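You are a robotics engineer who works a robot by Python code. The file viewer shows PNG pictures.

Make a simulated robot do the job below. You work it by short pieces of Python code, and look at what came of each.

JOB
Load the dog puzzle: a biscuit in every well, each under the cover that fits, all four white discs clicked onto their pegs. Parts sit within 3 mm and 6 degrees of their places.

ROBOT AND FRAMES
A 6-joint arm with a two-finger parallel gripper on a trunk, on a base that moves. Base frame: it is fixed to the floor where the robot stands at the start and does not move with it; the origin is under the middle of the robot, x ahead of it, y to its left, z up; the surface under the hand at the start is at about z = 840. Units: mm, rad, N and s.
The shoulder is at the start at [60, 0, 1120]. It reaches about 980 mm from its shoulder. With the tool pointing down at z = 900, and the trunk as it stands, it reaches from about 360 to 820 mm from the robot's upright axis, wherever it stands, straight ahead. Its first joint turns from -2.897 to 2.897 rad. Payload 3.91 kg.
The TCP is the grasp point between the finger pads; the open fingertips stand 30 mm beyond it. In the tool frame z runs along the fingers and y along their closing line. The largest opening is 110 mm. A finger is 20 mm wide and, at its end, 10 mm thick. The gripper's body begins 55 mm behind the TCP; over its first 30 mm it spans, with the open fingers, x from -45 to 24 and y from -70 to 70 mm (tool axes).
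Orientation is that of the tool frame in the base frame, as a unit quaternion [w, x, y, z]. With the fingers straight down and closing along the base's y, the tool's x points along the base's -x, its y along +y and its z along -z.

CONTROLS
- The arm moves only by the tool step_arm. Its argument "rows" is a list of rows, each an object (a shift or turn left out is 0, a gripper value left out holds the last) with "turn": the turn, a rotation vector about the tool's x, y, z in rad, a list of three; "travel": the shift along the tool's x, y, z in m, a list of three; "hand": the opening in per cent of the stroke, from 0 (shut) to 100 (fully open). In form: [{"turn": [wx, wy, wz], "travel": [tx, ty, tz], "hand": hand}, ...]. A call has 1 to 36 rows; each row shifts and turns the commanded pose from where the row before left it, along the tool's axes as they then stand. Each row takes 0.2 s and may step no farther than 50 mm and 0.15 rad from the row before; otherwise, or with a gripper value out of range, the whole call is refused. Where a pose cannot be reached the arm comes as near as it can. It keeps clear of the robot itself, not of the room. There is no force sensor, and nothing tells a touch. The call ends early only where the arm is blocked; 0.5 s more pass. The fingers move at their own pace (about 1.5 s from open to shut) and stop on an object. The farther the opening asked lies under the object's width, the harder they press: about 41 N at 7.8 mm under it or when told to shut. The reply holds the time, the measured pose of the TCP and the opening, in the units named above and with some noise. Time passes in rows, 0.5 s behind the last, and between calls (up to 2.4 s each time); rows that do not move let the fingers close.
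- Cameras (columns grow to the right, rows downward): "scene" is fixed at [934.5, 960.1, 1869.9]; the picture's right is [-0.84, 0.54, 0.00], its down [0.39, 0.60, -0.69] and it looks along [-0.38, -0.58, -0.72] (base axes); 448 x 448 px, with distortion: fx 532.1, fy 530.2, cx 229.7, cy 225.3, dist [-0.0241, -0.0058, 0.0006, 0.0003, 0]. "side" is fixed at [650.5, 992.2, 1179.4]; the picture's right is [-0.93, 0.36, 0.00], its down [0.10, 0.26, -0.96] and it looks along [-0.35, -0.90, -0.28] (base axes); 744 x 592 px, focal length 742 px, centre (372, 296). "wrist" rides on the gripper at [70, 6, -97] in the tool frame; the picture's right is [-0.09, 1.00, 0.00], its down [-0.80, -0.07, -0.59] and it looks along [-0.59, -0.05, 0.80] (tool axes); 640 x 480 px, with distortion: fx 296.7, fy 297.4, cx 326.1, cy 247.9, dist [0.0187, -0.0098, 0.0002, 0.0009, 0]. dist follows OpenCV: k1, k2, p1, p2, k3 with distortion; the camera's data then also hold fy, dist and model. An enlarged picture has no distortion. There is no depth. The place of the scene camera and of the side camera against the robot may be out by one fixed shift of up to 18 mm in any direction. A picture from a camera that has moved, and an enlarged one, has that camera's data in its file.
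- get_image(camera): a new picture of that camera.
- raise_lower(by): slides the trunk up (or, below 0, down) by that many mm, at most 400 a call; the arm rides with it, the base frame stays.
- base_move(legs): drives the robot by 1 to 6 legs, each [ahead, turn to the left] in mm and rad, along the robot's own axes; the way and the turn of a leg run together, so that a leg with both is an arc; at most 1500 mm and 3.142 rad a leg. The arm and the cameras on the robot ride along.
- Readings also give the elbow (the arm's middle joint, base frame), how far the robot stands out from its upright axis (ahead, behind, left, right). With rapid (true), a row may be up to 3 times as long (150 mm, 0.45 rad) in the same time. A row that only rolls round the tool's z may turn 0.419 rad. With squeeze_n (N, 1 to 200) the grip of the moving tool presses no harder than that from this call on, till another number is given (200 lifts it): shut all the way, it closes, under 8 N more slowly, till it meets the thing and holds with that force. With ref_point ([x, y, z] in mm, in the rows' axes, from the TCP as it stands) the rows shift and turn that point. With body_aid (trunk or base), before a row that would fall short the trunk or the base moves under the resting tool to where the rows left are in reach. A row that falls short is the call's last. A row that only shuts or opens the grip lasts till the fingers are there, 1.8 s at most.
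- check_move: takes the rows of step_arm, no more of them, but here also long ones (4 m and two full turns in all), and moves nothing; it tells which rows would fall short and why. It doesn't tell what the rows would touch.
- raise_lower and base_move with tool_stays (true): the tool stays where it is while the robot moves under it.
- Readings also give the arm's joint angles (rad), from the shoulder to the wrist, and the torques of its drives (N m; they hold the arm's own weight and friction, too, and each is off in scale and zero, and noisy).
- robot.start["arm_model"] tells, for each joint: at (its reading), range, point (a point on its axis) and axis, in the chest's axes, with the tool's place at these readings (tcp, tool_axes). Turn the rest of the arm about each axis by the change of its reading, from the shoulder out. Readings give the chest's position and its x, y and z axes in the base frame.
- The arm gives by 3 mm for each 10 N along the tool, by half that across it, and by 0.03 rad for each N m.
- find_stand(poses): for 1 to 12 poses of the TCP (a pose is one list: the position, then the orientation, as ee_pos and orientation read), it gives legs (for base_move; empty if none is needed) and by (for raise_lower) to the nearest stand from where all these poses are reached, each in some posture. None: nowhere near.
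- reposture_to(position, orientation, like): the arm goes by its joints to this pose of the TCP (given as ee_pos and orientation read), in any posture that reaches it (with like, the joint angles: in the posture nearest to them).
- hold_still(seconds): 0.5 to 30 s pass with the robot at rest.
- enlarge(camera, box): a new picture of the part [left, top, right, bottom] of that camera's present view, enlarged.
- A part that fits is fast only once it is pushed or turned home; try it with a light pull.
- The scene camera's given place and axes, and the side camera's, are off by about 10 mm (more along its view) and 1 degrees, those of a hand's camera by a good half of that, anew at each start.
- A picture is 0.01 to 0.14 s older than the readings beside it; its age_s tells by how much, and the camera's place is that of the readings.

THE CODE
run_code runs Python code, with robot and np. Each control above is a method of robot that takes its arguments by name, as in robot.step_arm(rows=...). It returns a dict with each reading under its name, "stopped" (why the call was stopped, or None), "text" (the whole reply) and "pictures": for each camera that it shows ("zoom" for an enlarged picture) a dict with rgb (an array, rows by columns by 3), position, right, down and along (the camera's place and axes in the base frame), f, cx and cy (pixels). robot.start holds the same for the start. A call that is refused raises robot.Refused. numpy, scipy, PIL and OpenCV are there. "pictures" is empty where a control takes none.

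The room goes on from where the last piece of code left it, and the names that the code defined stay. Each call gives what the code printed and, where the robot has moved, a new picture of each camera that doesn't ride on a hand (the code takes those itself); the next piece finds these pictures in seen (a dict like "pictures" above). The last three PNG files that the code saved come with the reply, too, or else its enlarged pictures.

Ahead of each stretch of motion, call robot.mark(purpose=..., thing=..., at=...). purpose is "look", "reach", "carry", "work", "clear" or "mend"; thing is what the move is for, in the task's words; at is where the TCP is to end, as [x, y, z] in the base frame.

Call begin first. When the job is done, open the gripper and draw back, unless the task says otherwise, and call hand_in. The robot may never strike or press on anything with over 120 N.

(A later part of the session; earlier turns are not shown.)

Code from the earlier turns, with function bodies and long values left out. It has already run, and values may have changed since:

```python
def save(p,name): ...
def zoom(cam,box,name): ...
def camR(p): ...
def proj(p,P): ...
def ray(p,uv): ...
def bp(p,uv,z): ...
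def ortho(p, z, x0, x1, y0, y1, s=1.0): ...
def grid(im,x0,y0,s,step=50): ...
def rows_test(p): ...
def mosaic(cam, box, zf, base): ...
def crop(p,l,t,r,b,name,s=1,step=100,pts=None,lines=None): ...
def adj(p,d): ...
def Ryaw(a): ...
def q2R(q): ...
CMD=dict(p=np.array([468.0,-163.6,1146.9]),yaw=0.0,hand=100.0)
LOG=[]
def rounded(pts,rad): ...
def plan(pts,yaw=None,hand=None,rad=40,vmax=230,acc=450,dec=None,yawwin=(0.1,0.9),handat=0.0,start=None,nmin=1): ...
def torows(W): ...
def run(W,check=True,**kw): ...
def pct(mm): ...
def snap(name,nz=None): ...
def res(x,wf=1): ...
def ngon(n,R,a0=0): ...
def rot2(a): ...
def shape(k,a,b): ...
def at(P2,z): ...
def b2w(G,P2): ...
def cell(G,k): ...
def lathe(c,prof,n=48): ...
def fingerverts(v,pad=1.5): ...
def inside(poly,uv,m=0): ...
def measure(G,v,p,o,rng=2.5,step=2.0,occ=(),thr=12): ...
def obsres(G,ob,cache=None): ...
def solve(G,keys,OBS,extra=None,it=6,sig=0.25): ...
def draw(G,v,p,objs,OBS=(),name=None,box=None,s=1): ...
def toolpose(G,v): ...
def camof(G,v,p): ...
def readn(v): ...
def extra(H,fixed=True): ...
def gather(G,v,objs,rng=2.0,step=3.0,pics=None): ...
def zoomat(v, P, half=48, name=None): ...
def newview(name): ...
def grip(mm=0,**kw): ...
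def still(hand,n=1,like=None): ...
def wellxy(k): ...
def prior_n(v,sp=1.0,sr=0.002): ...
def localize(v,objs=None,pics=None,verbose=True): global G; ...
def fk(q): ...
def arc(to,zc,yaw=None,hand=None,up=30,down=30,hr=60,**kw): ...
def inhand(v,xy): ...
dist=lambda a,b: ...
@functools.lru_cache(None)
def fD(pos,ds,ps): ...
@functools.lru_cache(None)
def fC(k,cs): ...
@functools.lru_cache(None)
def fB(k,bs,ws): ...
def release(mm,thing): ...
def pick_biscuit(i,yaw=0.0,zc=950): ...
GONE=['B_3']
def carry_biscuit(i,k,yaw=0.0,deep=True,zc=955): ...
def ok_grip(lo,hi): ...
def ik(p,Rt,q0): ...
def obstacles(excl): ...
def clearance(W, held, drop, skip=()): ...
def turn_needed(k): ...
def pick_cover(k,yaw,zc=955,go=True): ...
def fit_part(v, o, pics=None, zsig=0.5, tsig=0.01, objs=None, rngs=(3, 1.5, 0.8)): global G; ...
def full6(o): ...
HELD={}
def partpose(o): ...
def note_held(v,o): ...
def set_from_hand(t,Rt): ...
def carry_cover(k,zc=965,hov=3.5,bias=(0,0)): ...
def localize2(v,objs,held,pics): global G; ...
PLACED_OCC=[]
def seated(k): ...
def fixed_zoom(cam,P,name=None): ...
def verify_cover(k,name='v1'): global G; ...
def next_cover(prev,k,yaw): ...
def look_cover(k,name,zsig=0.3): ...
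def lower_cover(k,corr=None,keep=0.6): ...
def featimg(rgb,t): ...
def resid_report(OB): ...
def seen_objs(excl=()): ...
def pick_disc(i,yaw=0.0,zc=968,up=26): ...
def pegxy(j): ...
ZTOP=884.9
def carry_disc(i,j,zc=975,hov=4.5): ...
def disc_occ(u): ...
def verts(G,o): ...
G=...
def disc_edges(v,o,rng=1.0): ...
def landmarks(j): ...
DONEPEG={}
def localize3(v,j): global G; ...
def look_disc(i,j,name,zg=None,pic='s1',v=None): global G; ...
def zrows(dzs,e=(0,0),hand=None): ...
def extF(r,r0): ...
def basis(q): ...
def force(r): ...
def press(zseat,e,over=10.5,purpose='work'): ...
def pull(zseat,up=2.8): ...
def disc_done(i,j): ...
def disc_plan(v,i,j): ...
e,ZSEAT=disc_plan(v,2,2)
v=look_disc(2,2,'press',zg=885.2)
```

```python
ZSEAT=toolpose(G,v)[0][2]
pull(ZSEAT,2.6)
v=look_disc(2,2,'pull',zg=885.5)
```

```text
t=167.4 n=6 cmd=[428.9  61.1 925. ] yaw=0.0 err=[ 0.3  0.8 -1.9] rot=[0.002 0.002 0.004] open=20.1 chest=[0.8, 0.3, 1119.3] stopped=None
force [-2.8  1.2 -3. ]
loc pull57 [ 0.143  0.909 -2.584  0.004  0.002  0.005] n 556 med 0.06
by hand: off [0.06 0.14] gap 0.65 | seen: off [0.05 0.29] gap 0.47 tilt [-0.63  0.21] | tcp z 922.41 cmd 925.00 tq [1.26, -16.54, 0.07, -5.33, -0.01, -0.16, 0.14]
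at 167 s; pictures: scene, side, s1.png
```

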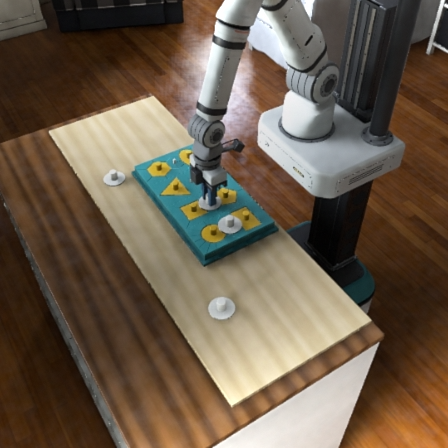

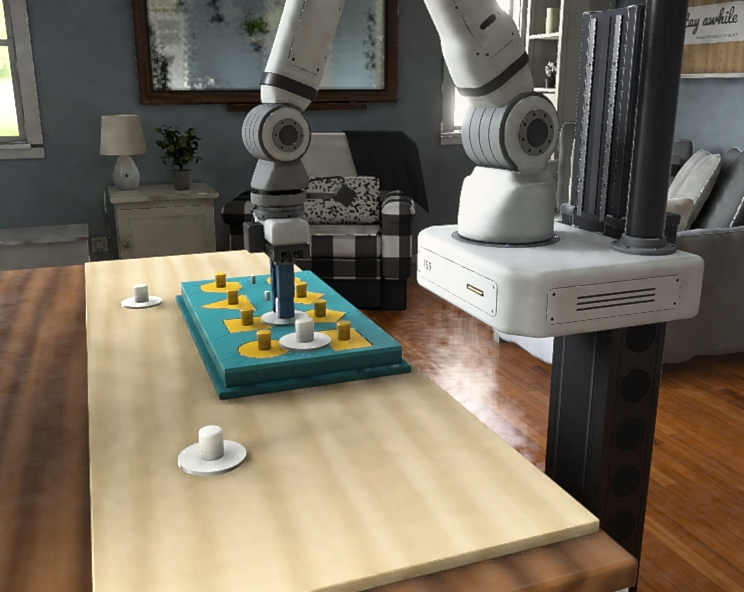

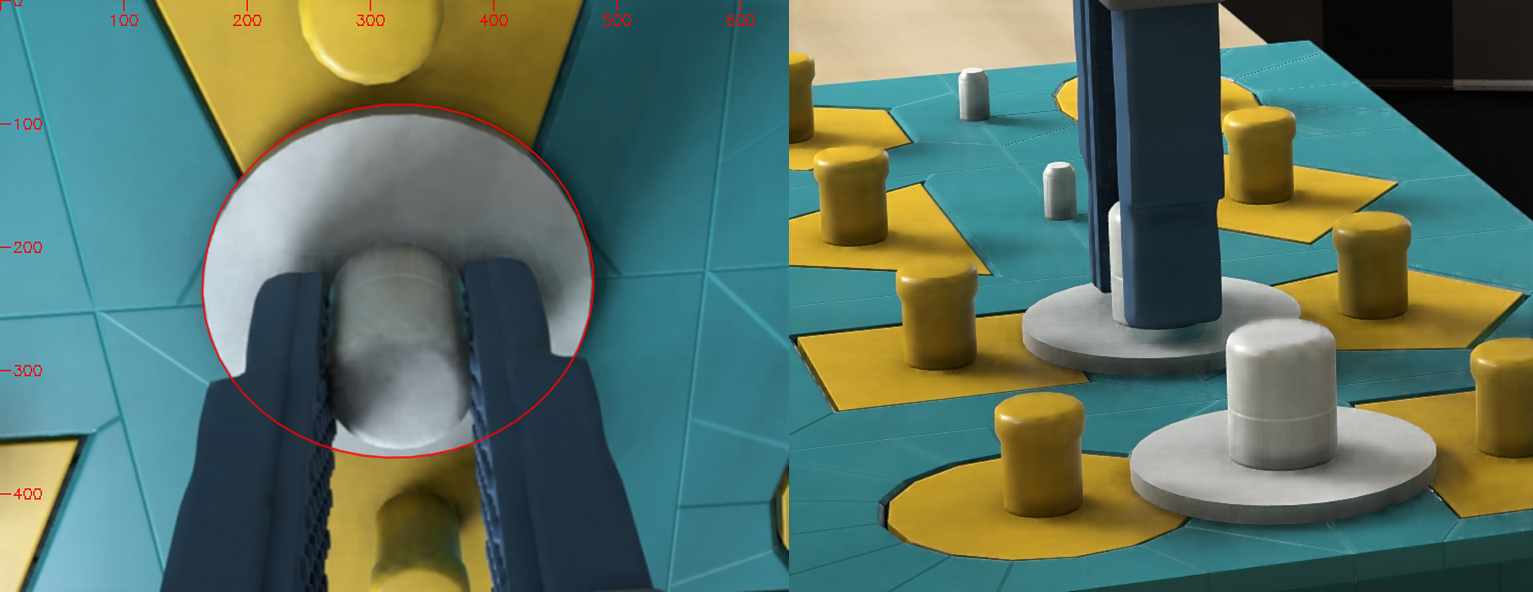

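```python
disc_done(2,2)
v=pick_disc(1,yaw=0.0,zc=976,up=24); assert np.abs(HELD['p'][:2]).max()<3
v=carry_disc(1,1,zc=980)
v=look_disc(1,1,None,v=v)
e,ZSEAT=disc_plan(v,1,1)
```

```text
t=168.2 n=1 cmd=[428.9  61.1 925. ] yaw=0.0 err=[ 1.9  0.3 -0.6] rot=[ 0.004  0.    -0.004] open=36.3 chest=[0.7, -0.0, 1119.5] stopped=None
gaps {'f:P_2': 13.2, 'f:D_2': 9.0, 'f:H_2': 6.3, 'f:board': 13.9}
t=171.9 n=14 cmd=[570.9 351.  889.4] yaw=0.0 err=[ 1.3 -0.7 -1.9] rot=[0. 0. 0.] open=20.4 chest=[0.8, 0.1, 1119.4] stopped=None
no landmarks
fit D_1 [570.42  350.644 852.205   0.      0.001] +- [0.201 0.145 0.345 0.01  0.008] n 61 med 0.11
in hand [ 1.8  -0.05 35.23]
gaps {'h:K_dia': 11.9, 'h:K_tri': 9.3, 'h:P_1': 11.2, 'f:P_1': 11.9}
t=175.4 n=15 cmd=[429.3 -38.  937.2] yaw=0.0 err=[-1.4 -0.6 -0. ] rot=[0. 0. 0.] open=20.4 chest=[0.5, -0.0, 1119.5] stopped=None
loc hD_1 [-0.183  0.272 -0.196  0.     0.001  0.   ] n 551 med 0.07
by hand: off [-0.52  0.47] gap 16.91 | seen: off [-0.53  0.56] gap 16.74 tilt [-0.56  0.2 ] | tcp z 937.03 cmd 937.23 tq [0.35, -14.85, 0.12, -3.41, 0.16, 0.25, 0.13]
off [-0.66  0.49] corr [ 0.47 -0.48] seat 920.51
at 175 s; pictures: scene, side, a3.png, s1.png
```

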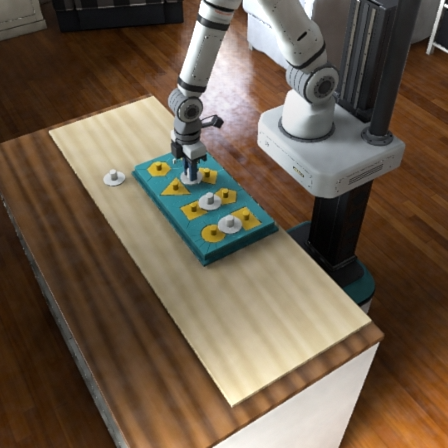

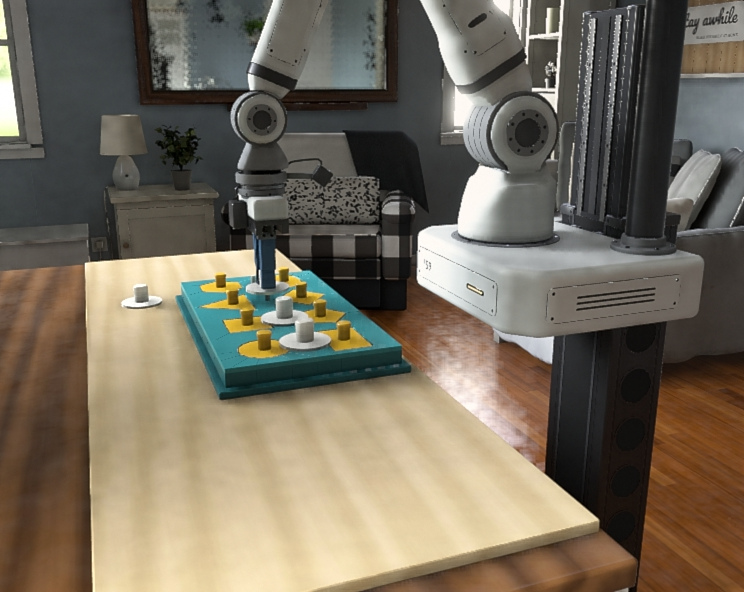

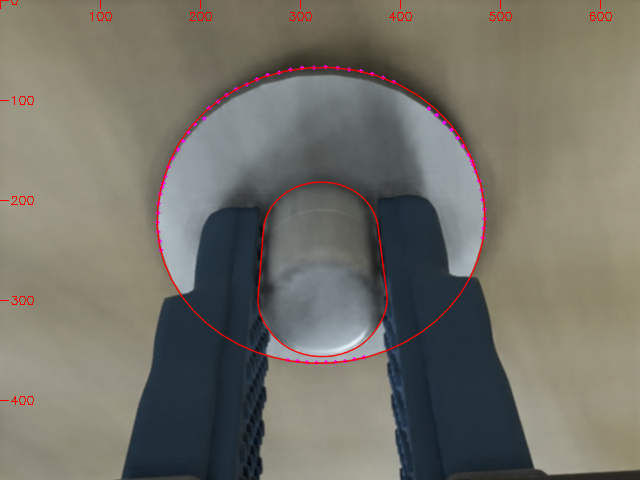

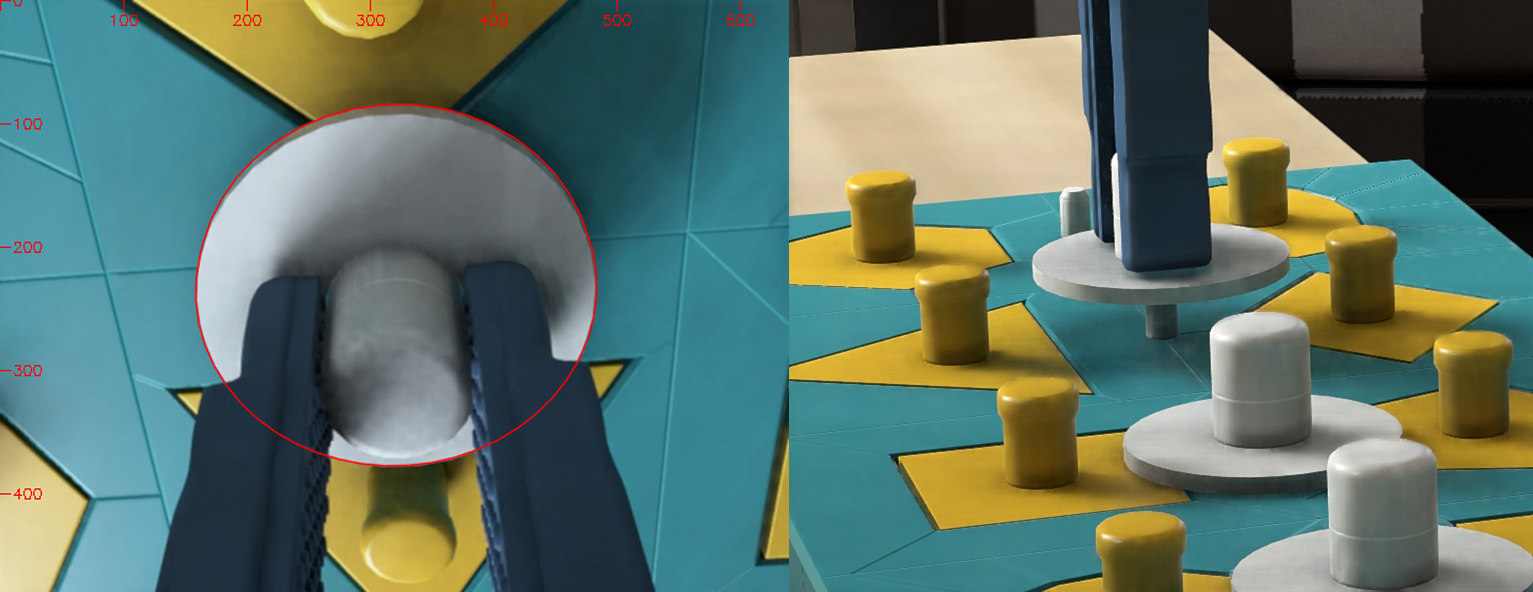

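```python
press(ZSEAT,e,over=10)
v=look_disc(1,1,'press',zg=885.2,pic='s0')
assert G['D_1'][2]-ZTOP<1.0
ZSEAT=toolpose(G,v)[0][2]
pull(ZSEAT,2.6)
v=look_disc(1,1,'pull',zg=885.5)
```

```text
t=177.2 n=9 cmd=[429.8 -38.5 910.5] yaw=0.0 err=[-0.6  0.2  9.7] rot=[ 0.    -0.002 -0.002] open=20.4 chest=[-2.4, 0.6, 1119.3] stopped=None
force [-1.5  0.2 25.8]
loc press60 [-0.039  0.474 10.074 -0.    -0.001 -0.001] n 487 med 0.08
by hand: off [0.18 0.19] gap 0.45 | seen: off [0.04 0.36] gap 0.48 tilt [-0.65  0.12] | tcp z 920.58 cmd 910.51 tq [0.67, -5.66, 0.18, 0.06, 0.21, -0.19, 0.06]
t=178.5 n=6 cmd=[429.8 -38.5 923.2] yaw=0.0 err=[-0.6  0.2 -2.9] rot=[ 0.     0.    -0.002] open=20.4 chest=[0.5, 0.3, 1119.9] stopped=None
force [-1.2 -0.  -0.9]
loc pull61 [ 0.004  0.465 -2.578 -0.    -0.    -0.001] n 485 med 0.08
by hand: off [0.18 0.17] gap 0.48 | seen: off [0.05 0.32] gap 0.54 tilt [-0.62  0.2 ] | tcp z 920.61 cmd 923.18 tq [0.58, -15.4, 0.22, -4.19, 0.05, 0.23, 0.12]
at 179 s; pictures: scene, side, s0.png, s1.png
```

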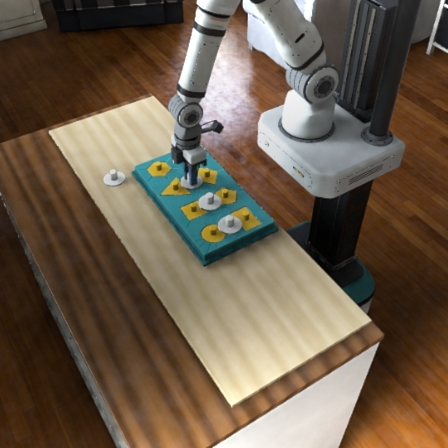

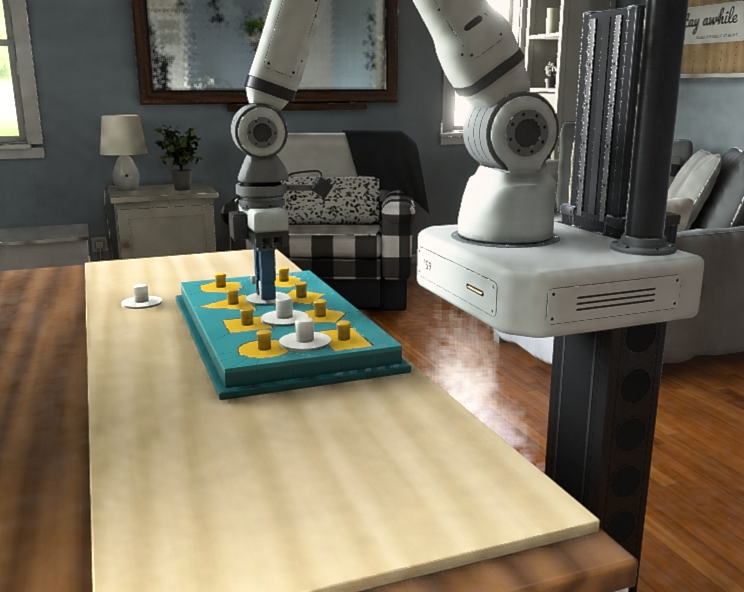

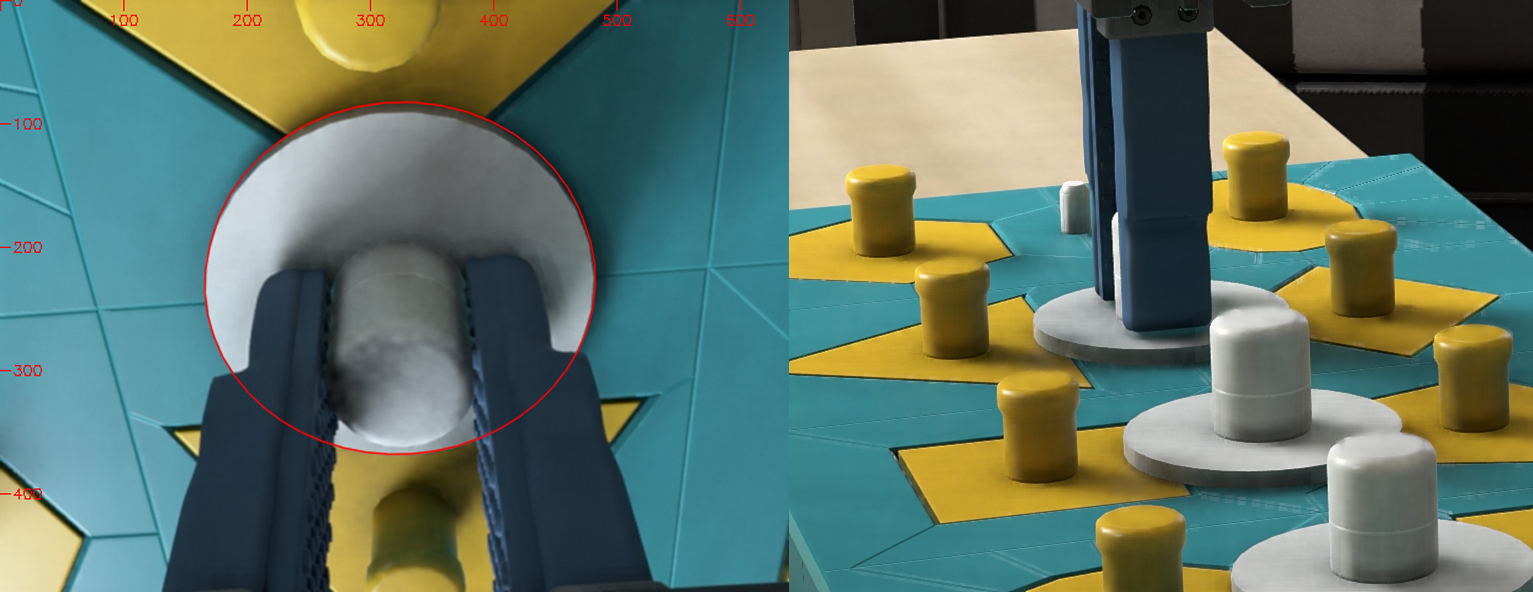

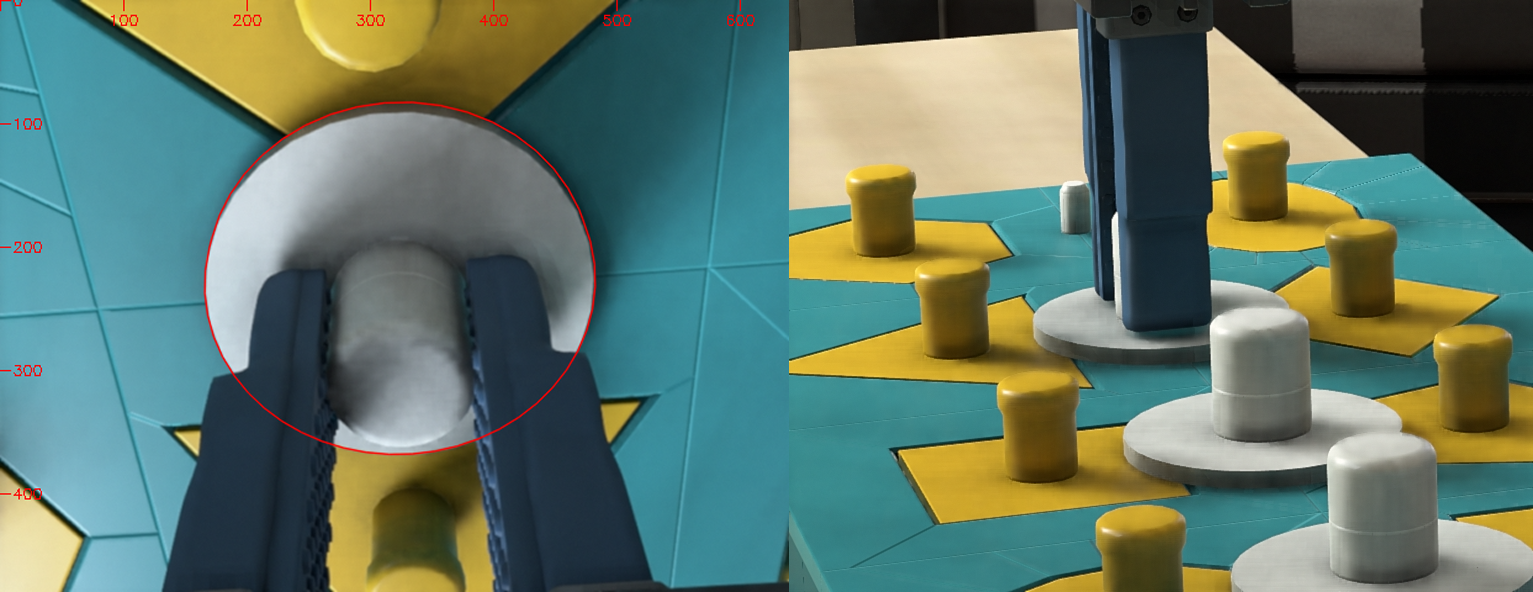

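```python
r=run(zrows([0.8,1.3,1.3])); print('force',force(r).round(1))
v=look_disc(1,1,'pull',zg=885.5)
```

```text
t=179.6 n=3 cmd=[429.8 -38.5 924.5] yaw=0.0 err=[ 0.6  0.5 -2.2] rot=[-0.002  0.002  0.   ] open=20.4 chest=[0.2, 0.2, 1120.1] stopped=None
force [-0.7 -0.2 -1.2]
loc pull62 [ 0.725  0.72  -0.759 -0.001  0.002 -0.   ] n 500 med 0.07
by hand: off [0.81 0.39] gap 3.60 | seen: off [0.67 0.56] gap 3.64 tilt [-0.81  0.23] | tcp z 923.73 cmd 924.48 tq [0.58, -15.5, 0.14, -3.85, 0.34, -0.09, 0.04]
at 180 s; pictures: scene, side, s1.png
```

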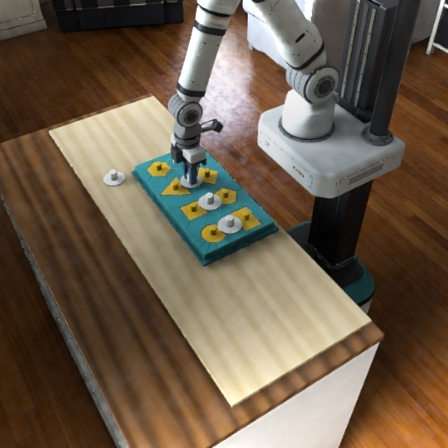

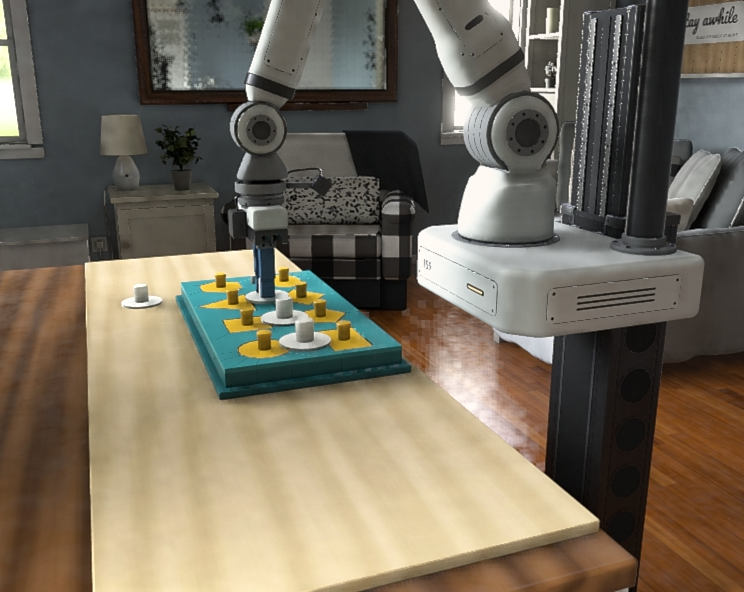

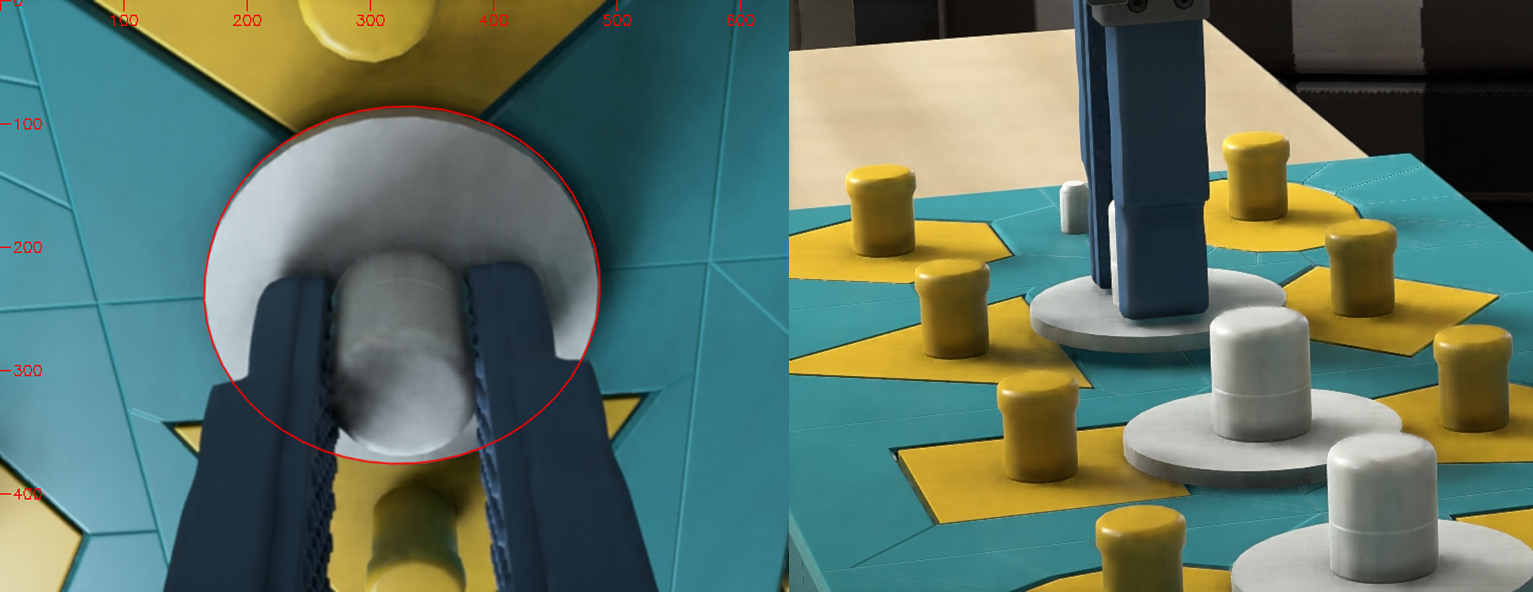

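```python
# did the hand spring up when it let go of the first two discs under the light pull?
for k,(c,r_) in enumerate(LOG):
    if r_['time'] in (155.8,156.6,167.4,168.2,178.5,179.6):
        ch=np.array(r_['chest position']); print(r_['time'],r_['opening'],(fk(r_['joint angles'])[0]+ch+[0.3,-0.3,0.65]-c['p']).round(1),force(r_).round(1))
robot.mark(purpose='mend',thing='white disc',at=[429.4,-38.8,936])
run(zrows([2.2,6,10,11.5],e=(-0.4,-0.25)))
v=look_disc(1,1,'re')
e,ZSEAT=disc_plan(v,1,1)
```

```text
155.8 20.5 [ 0.4 -0.5 -2. ] [ 2.3 -2.4 -6.1]
156.6 35.5 [0.3 0.6 0.6] [-0.9 -0.2  1.2]
167.4 20.1 [ 0.5  0.1 -1.8] [-2.8  1.2 -3. ]
168.2 36.3 [ 2.  -0.5  0.2] [-0.6 -0.4  1.2]
178.5 20.4 [ 0.6  0.  -1.2] [-1.2 -0.  -0.9]
179.6 20.4 [1.1 0.5 0.2] [-0.7 -0.2 -1.2]
t=180.8 n=4 cmd=[429.4 -38.7 936. ] yaw=0.0 err=[-0.2  0.9 -0.9] rot=[0. 0. 0.] open=20.4 chest=[0.3, 0.4, 1120.0] stopped=None
loc re63 [ 0.501  1.407 -0.646 -0.     0.    -0.   ] n 550 med 0.07
by hand: off [0.26 0.87] gap 15.21 | seen: off [0.24 0.96] gap 15.18 tilt [-0.53  0.12] | tcp z 935.34 cmd 935.98 tq [0.43, -13.94, 0.03, -3.46, 0.19, 0.26, 0.09]
off [0.11 0.89] corr [-0.03 -0.42] seat 920.44
at 181 s; pictures: scene, side, s1.png
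```

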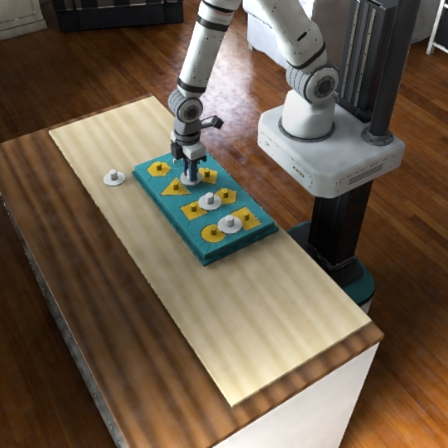

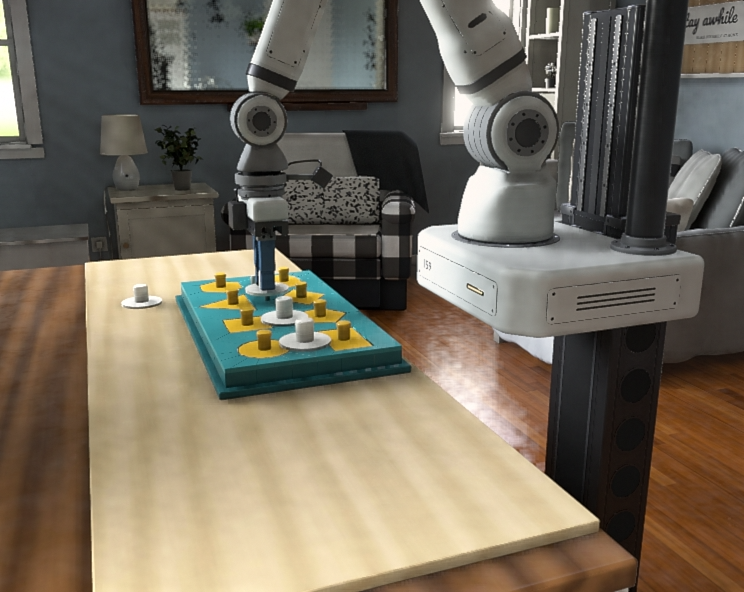

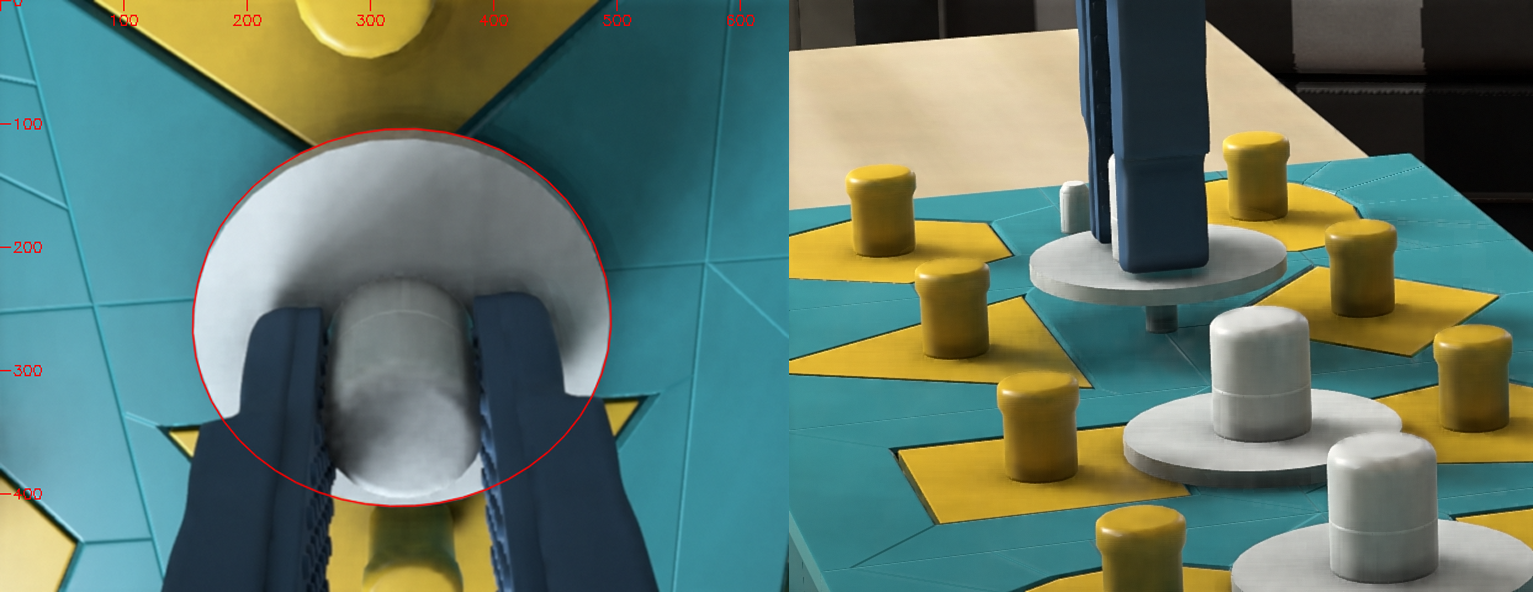

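```python
press(920.58,e,over=10.5,purpose='mend')
v=look_disc(1,1,'press',zg=885.2,pic='s0')
assert G['D_1'][2]-ZTOP<1.0
ZSEAT=toolpose(G,v)[0][2]
pull(ZSEAT,2.5)
v=look_disc(1,1,'pull',zg=885.5)
```

```text
t=182.6 n=9 cmd=[429.4 -39.1 910.1] yaw=0.0 err=[-0.2  0.5  9.5] rot=[ 0.    -0.002 -0.002] open=20.4 chest=[-1.1, 1.0, 1120.4] stopped=None
force [-1.   2.9 33.7]
loc press64 [ 0.36   1.099 10.502  0.001 -0.002 -0.   ] n 490 med 0.08
by hand: off [0.18 0.16] gap 0.45 | seen: off [0.01 0.27] gap 0.54 tilt [-0.57  0.14] | tcp z 920.58 cmd 910.08 tq [1.7, -2.68, 0.14, 1.4, 0.02, -0.08, 0.04]
t=183.9 n=6 cmd=[429.4 -39.1 923.1] yaw=0.0 err=[-0.2  0.4 -3.4] rot=[ 0.    -0.002 -0.002] open=20.4 chest=[0.6, -0.7, 1119.0] stopped=None
force [ 0.8  2.2 -1. ]
loc pull65 [ 0.379  1.094 -2.481  0.001 -0.002 -0.001] n 491 med 0.08
by hand: off [0.18 0.17] gap 0.47 | seen: off [0.01 0.28] gap 0.57 tilt [-0.59  0.2 ] | tcp z 920.60 cmd 923.08 tq [1.5, -15.15, 0.06, -3.13, -0.07, 0.32, 0.04]
at 184 s; pictures: scene, side, s0.png, s1.png
```

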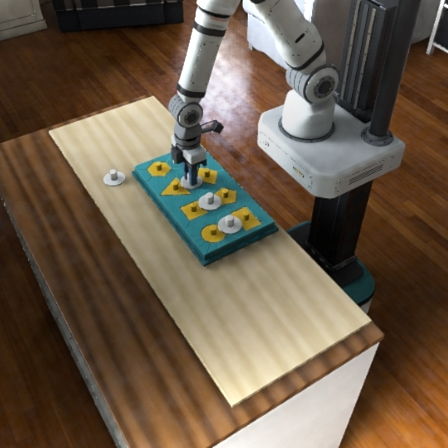

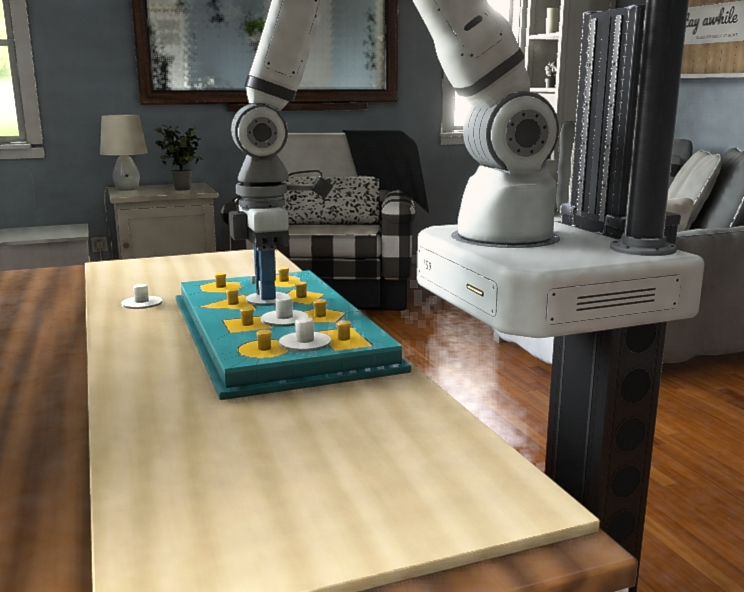

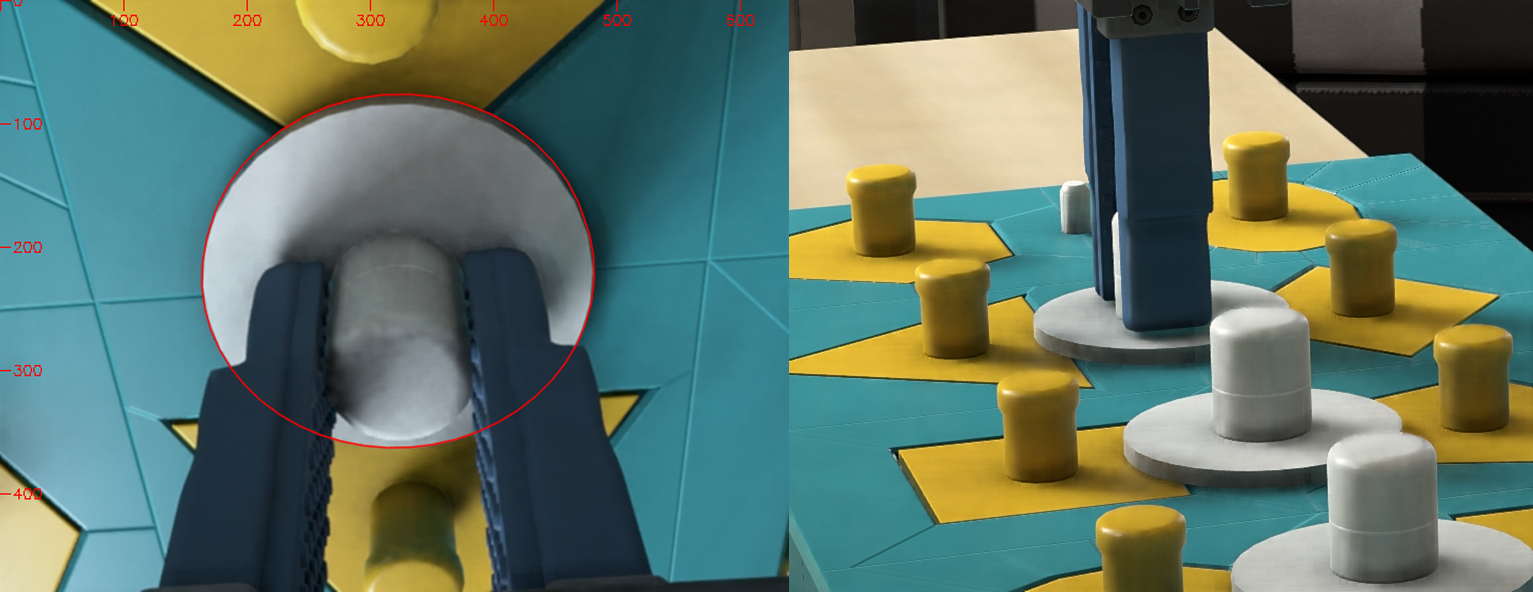

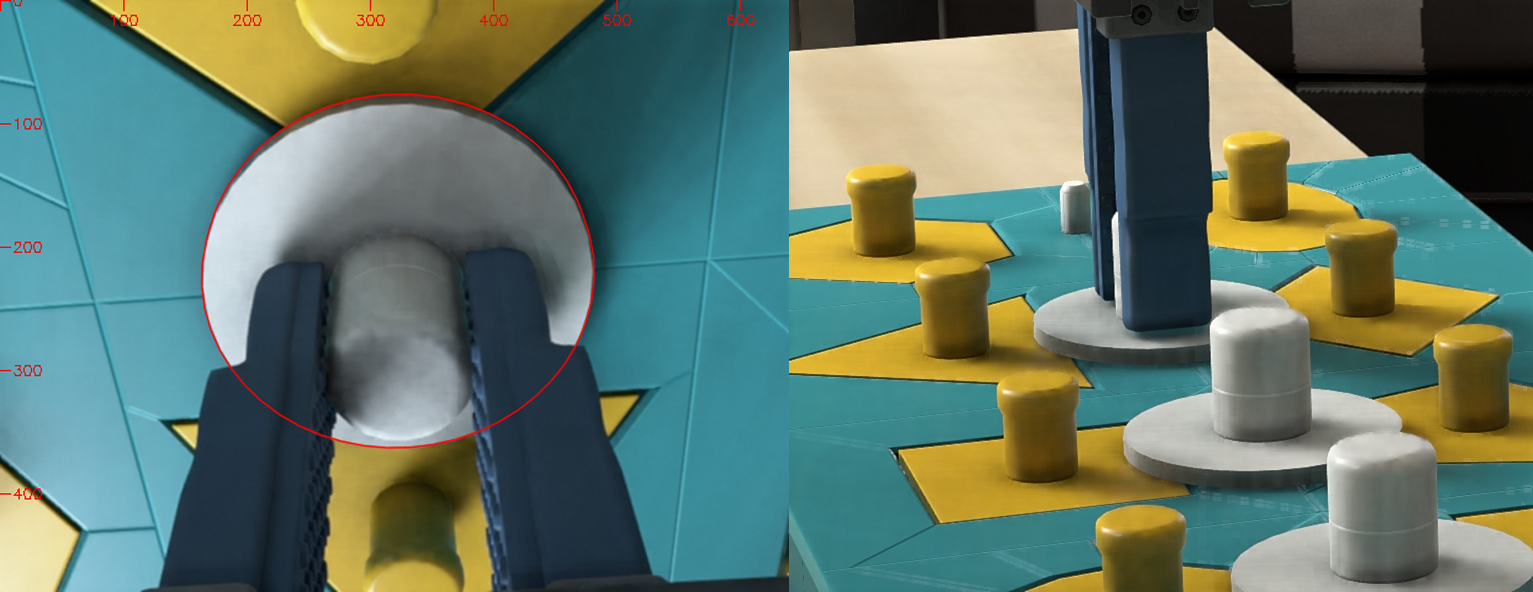

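```python
disc_done(1,1)
for c,r_ in LOG[-2:]: print((fk(r_['joint angles'])[0]+np.array(r_['chest position'])+[0.3,-0.3,0.65]-c['p']).round(1),force(r_).round(1))
v=pick_disc(0,yaw=0.0,zc=976,up=24); assert np.abs(HELD['p'][:2]).max()<3
v=carry_disc(0,0,zc=978)
v=look_disc(0,0,None,v=v)
e,ZSEAT=disc_plan(v,0,0)
```

```text
t=184.7 n=1 cmd=[429.4 -39.1 923.1] yaw=0.0 err=[-0.9  0.  -2.3] rot=[ 0.    -0.002 -0.002] open=36.7 chest=[0.4, -1.0, 1119.2] stopped=None
[ 1.  -0.7 -2.2] [ 0.8  2.2 -1. ]
[ 0.9 -1.4 -0.9] [-0.6 -0.4  1. ]
gaps {'f:P_1': 13.1, 'f:D_1': 7.1, 'f:H_1': 5.7, 'f:board': 12.0}
t=188.0 n=12 cmd=[ 594.3 -203.4  889.4] yaw=0.0 err=[ 0.3  1.  -3. ] rot=[ 0.    -0.004 -0.002] open=21.0 chest=[0.4, -1.0, 1119.2] stopped=None
no landmarks
fit D_0 [ 594.206 -201.996  852.157    0.001    0.002] +- [0.202 0.148 0.35  0.01  0.008] n 61 med 0.11
in hand [ 0.35 -0.01 34.84]
gaps {'h:K_hex': 10.8, 'h:K_ell': 9.8, 'h:P_0': 11.6, 'f:P_0': 11.5}
t=190.3 n=10 cmd=[ 427.9 -138.1  936.8] yaw=0.0 err=[ 1.4 -0.5 -2.2] rot=[ 0.    -0.004 -0.002] open=21.0 chest=[0.4, -1.0, 1119.2] stopped=None
loc hD_0 [ 1.324  0.047 -2.067  0.    -0.001 -0.001] n 344 med 0.07
by hand: off [1.07 0.26] gap 15.03 | seen: off [1.   0.25] gap 15.21 tilt [-0.52  0.27] | tcp z 934.77 cmd 936.84 tq [0.35, -15.82, 0.19, -3.73, 0.1, 0.18, 0.12]
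off [0.9  0.23] corr [-0.49 -0.31] seat 919.95
at 190 s; pictures: scene, side, a3.png, s1.png
```

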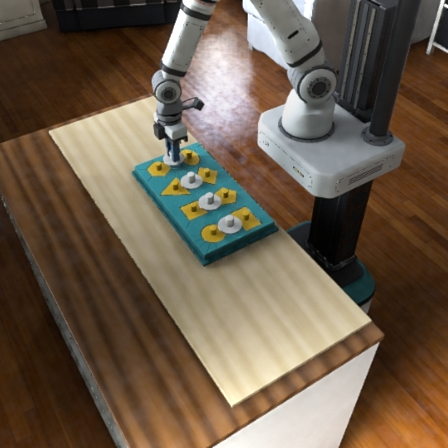

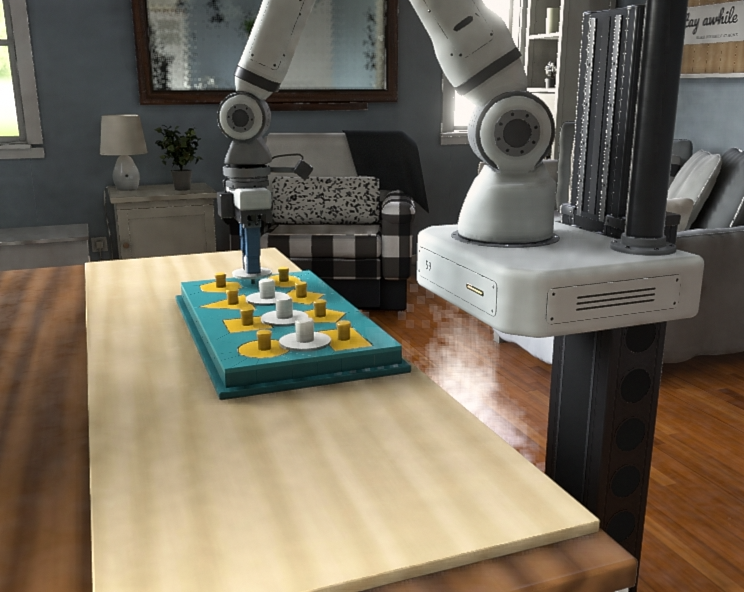

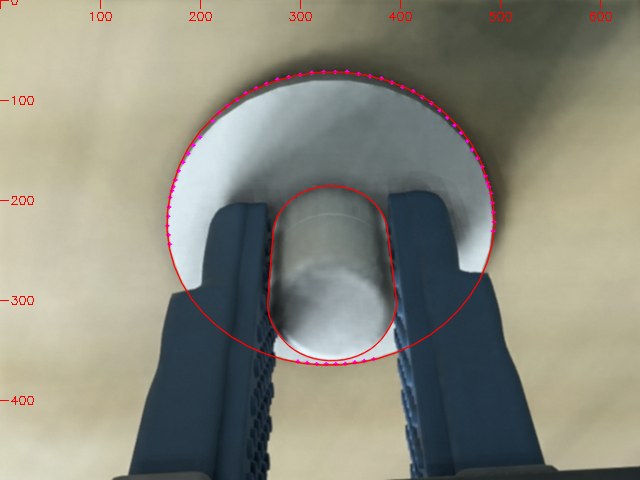

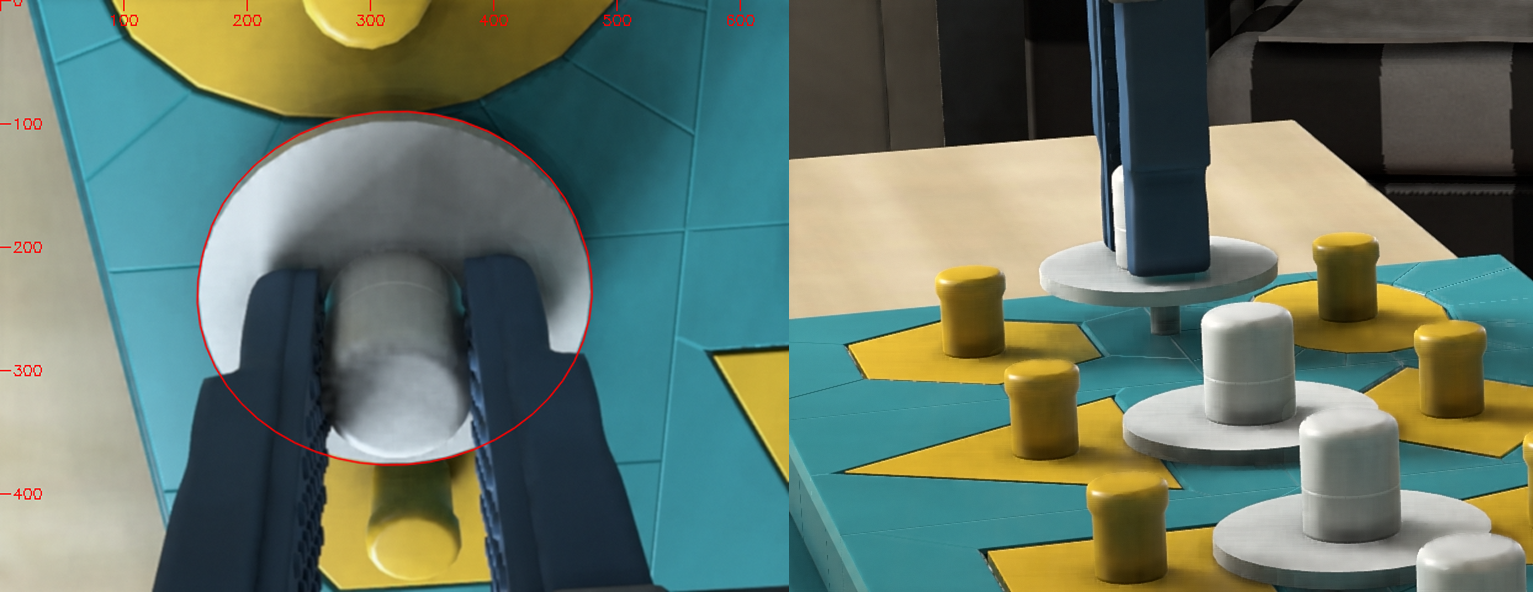

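```python
press(ZSEAT,(-0.6,-0.1),over=10)
v=look_disc(0,0,'press',zg=885.2,pic='s0')
assert G['D_0'][2]-ZTOP<1.1
ZSEAT=toolpose(G,v)[0][2]
pull(ZSEAT,2.5)
v=look_disc(0,0,'pull',zg=885.5)
```

```text
t=192.2 n=9 cmd=[ 427.3 -138.2  910. ] yaw=0.0 err=[ 0.4 -1.5 10.2] rot=[-0.002 -0.006  0.   ] open=21.0 chest=[-1.5, 0.4, 1119.8] stopped=None
force [-2.2  1.2 32.1]
loc press68 [ 0.817  0.364 10.125 -0.    -0.007 -0.001] n 316 med 0.08
by hand: off [0.15 0.46] gap 0.33 | seen: off [-0.01  0.4 ] gap 0.62 tilt [-0.49  0.19] | tcp z 920.08 cmd 909.95 tq [0.81, -3.5, 0.1, 0.67, 0.17, -0.27, 0.04]
t=193.5 n=6 cmd=[ 427.3 -138.2  922.6] yaw=0.0 err=[ 0.4 -1.5 -2.4] rot=[-0.002 -0.006 -0.002] open=21.0 chest=[0.0, 0.7, 1117.8] stopped=None
force [-0.5 -0.4 -1.9]
loc pull69 [ 0.822  0.369 -2.459 -0.    -0.005 -0.001] n 316 med 0.08
by hand: off [0.11 0.46] gap 0.37 | seen: off [-0.05  0.39] gap 0.65 tilt [-0.45  0.23] | tcp z 920.12 cmd 922.58 tq [0.46, -16.33, 0.05, -4.11, 0.24, 0.31, 0.06]
at 194 s; pictures: scene, side, s0.png, s1.png
```

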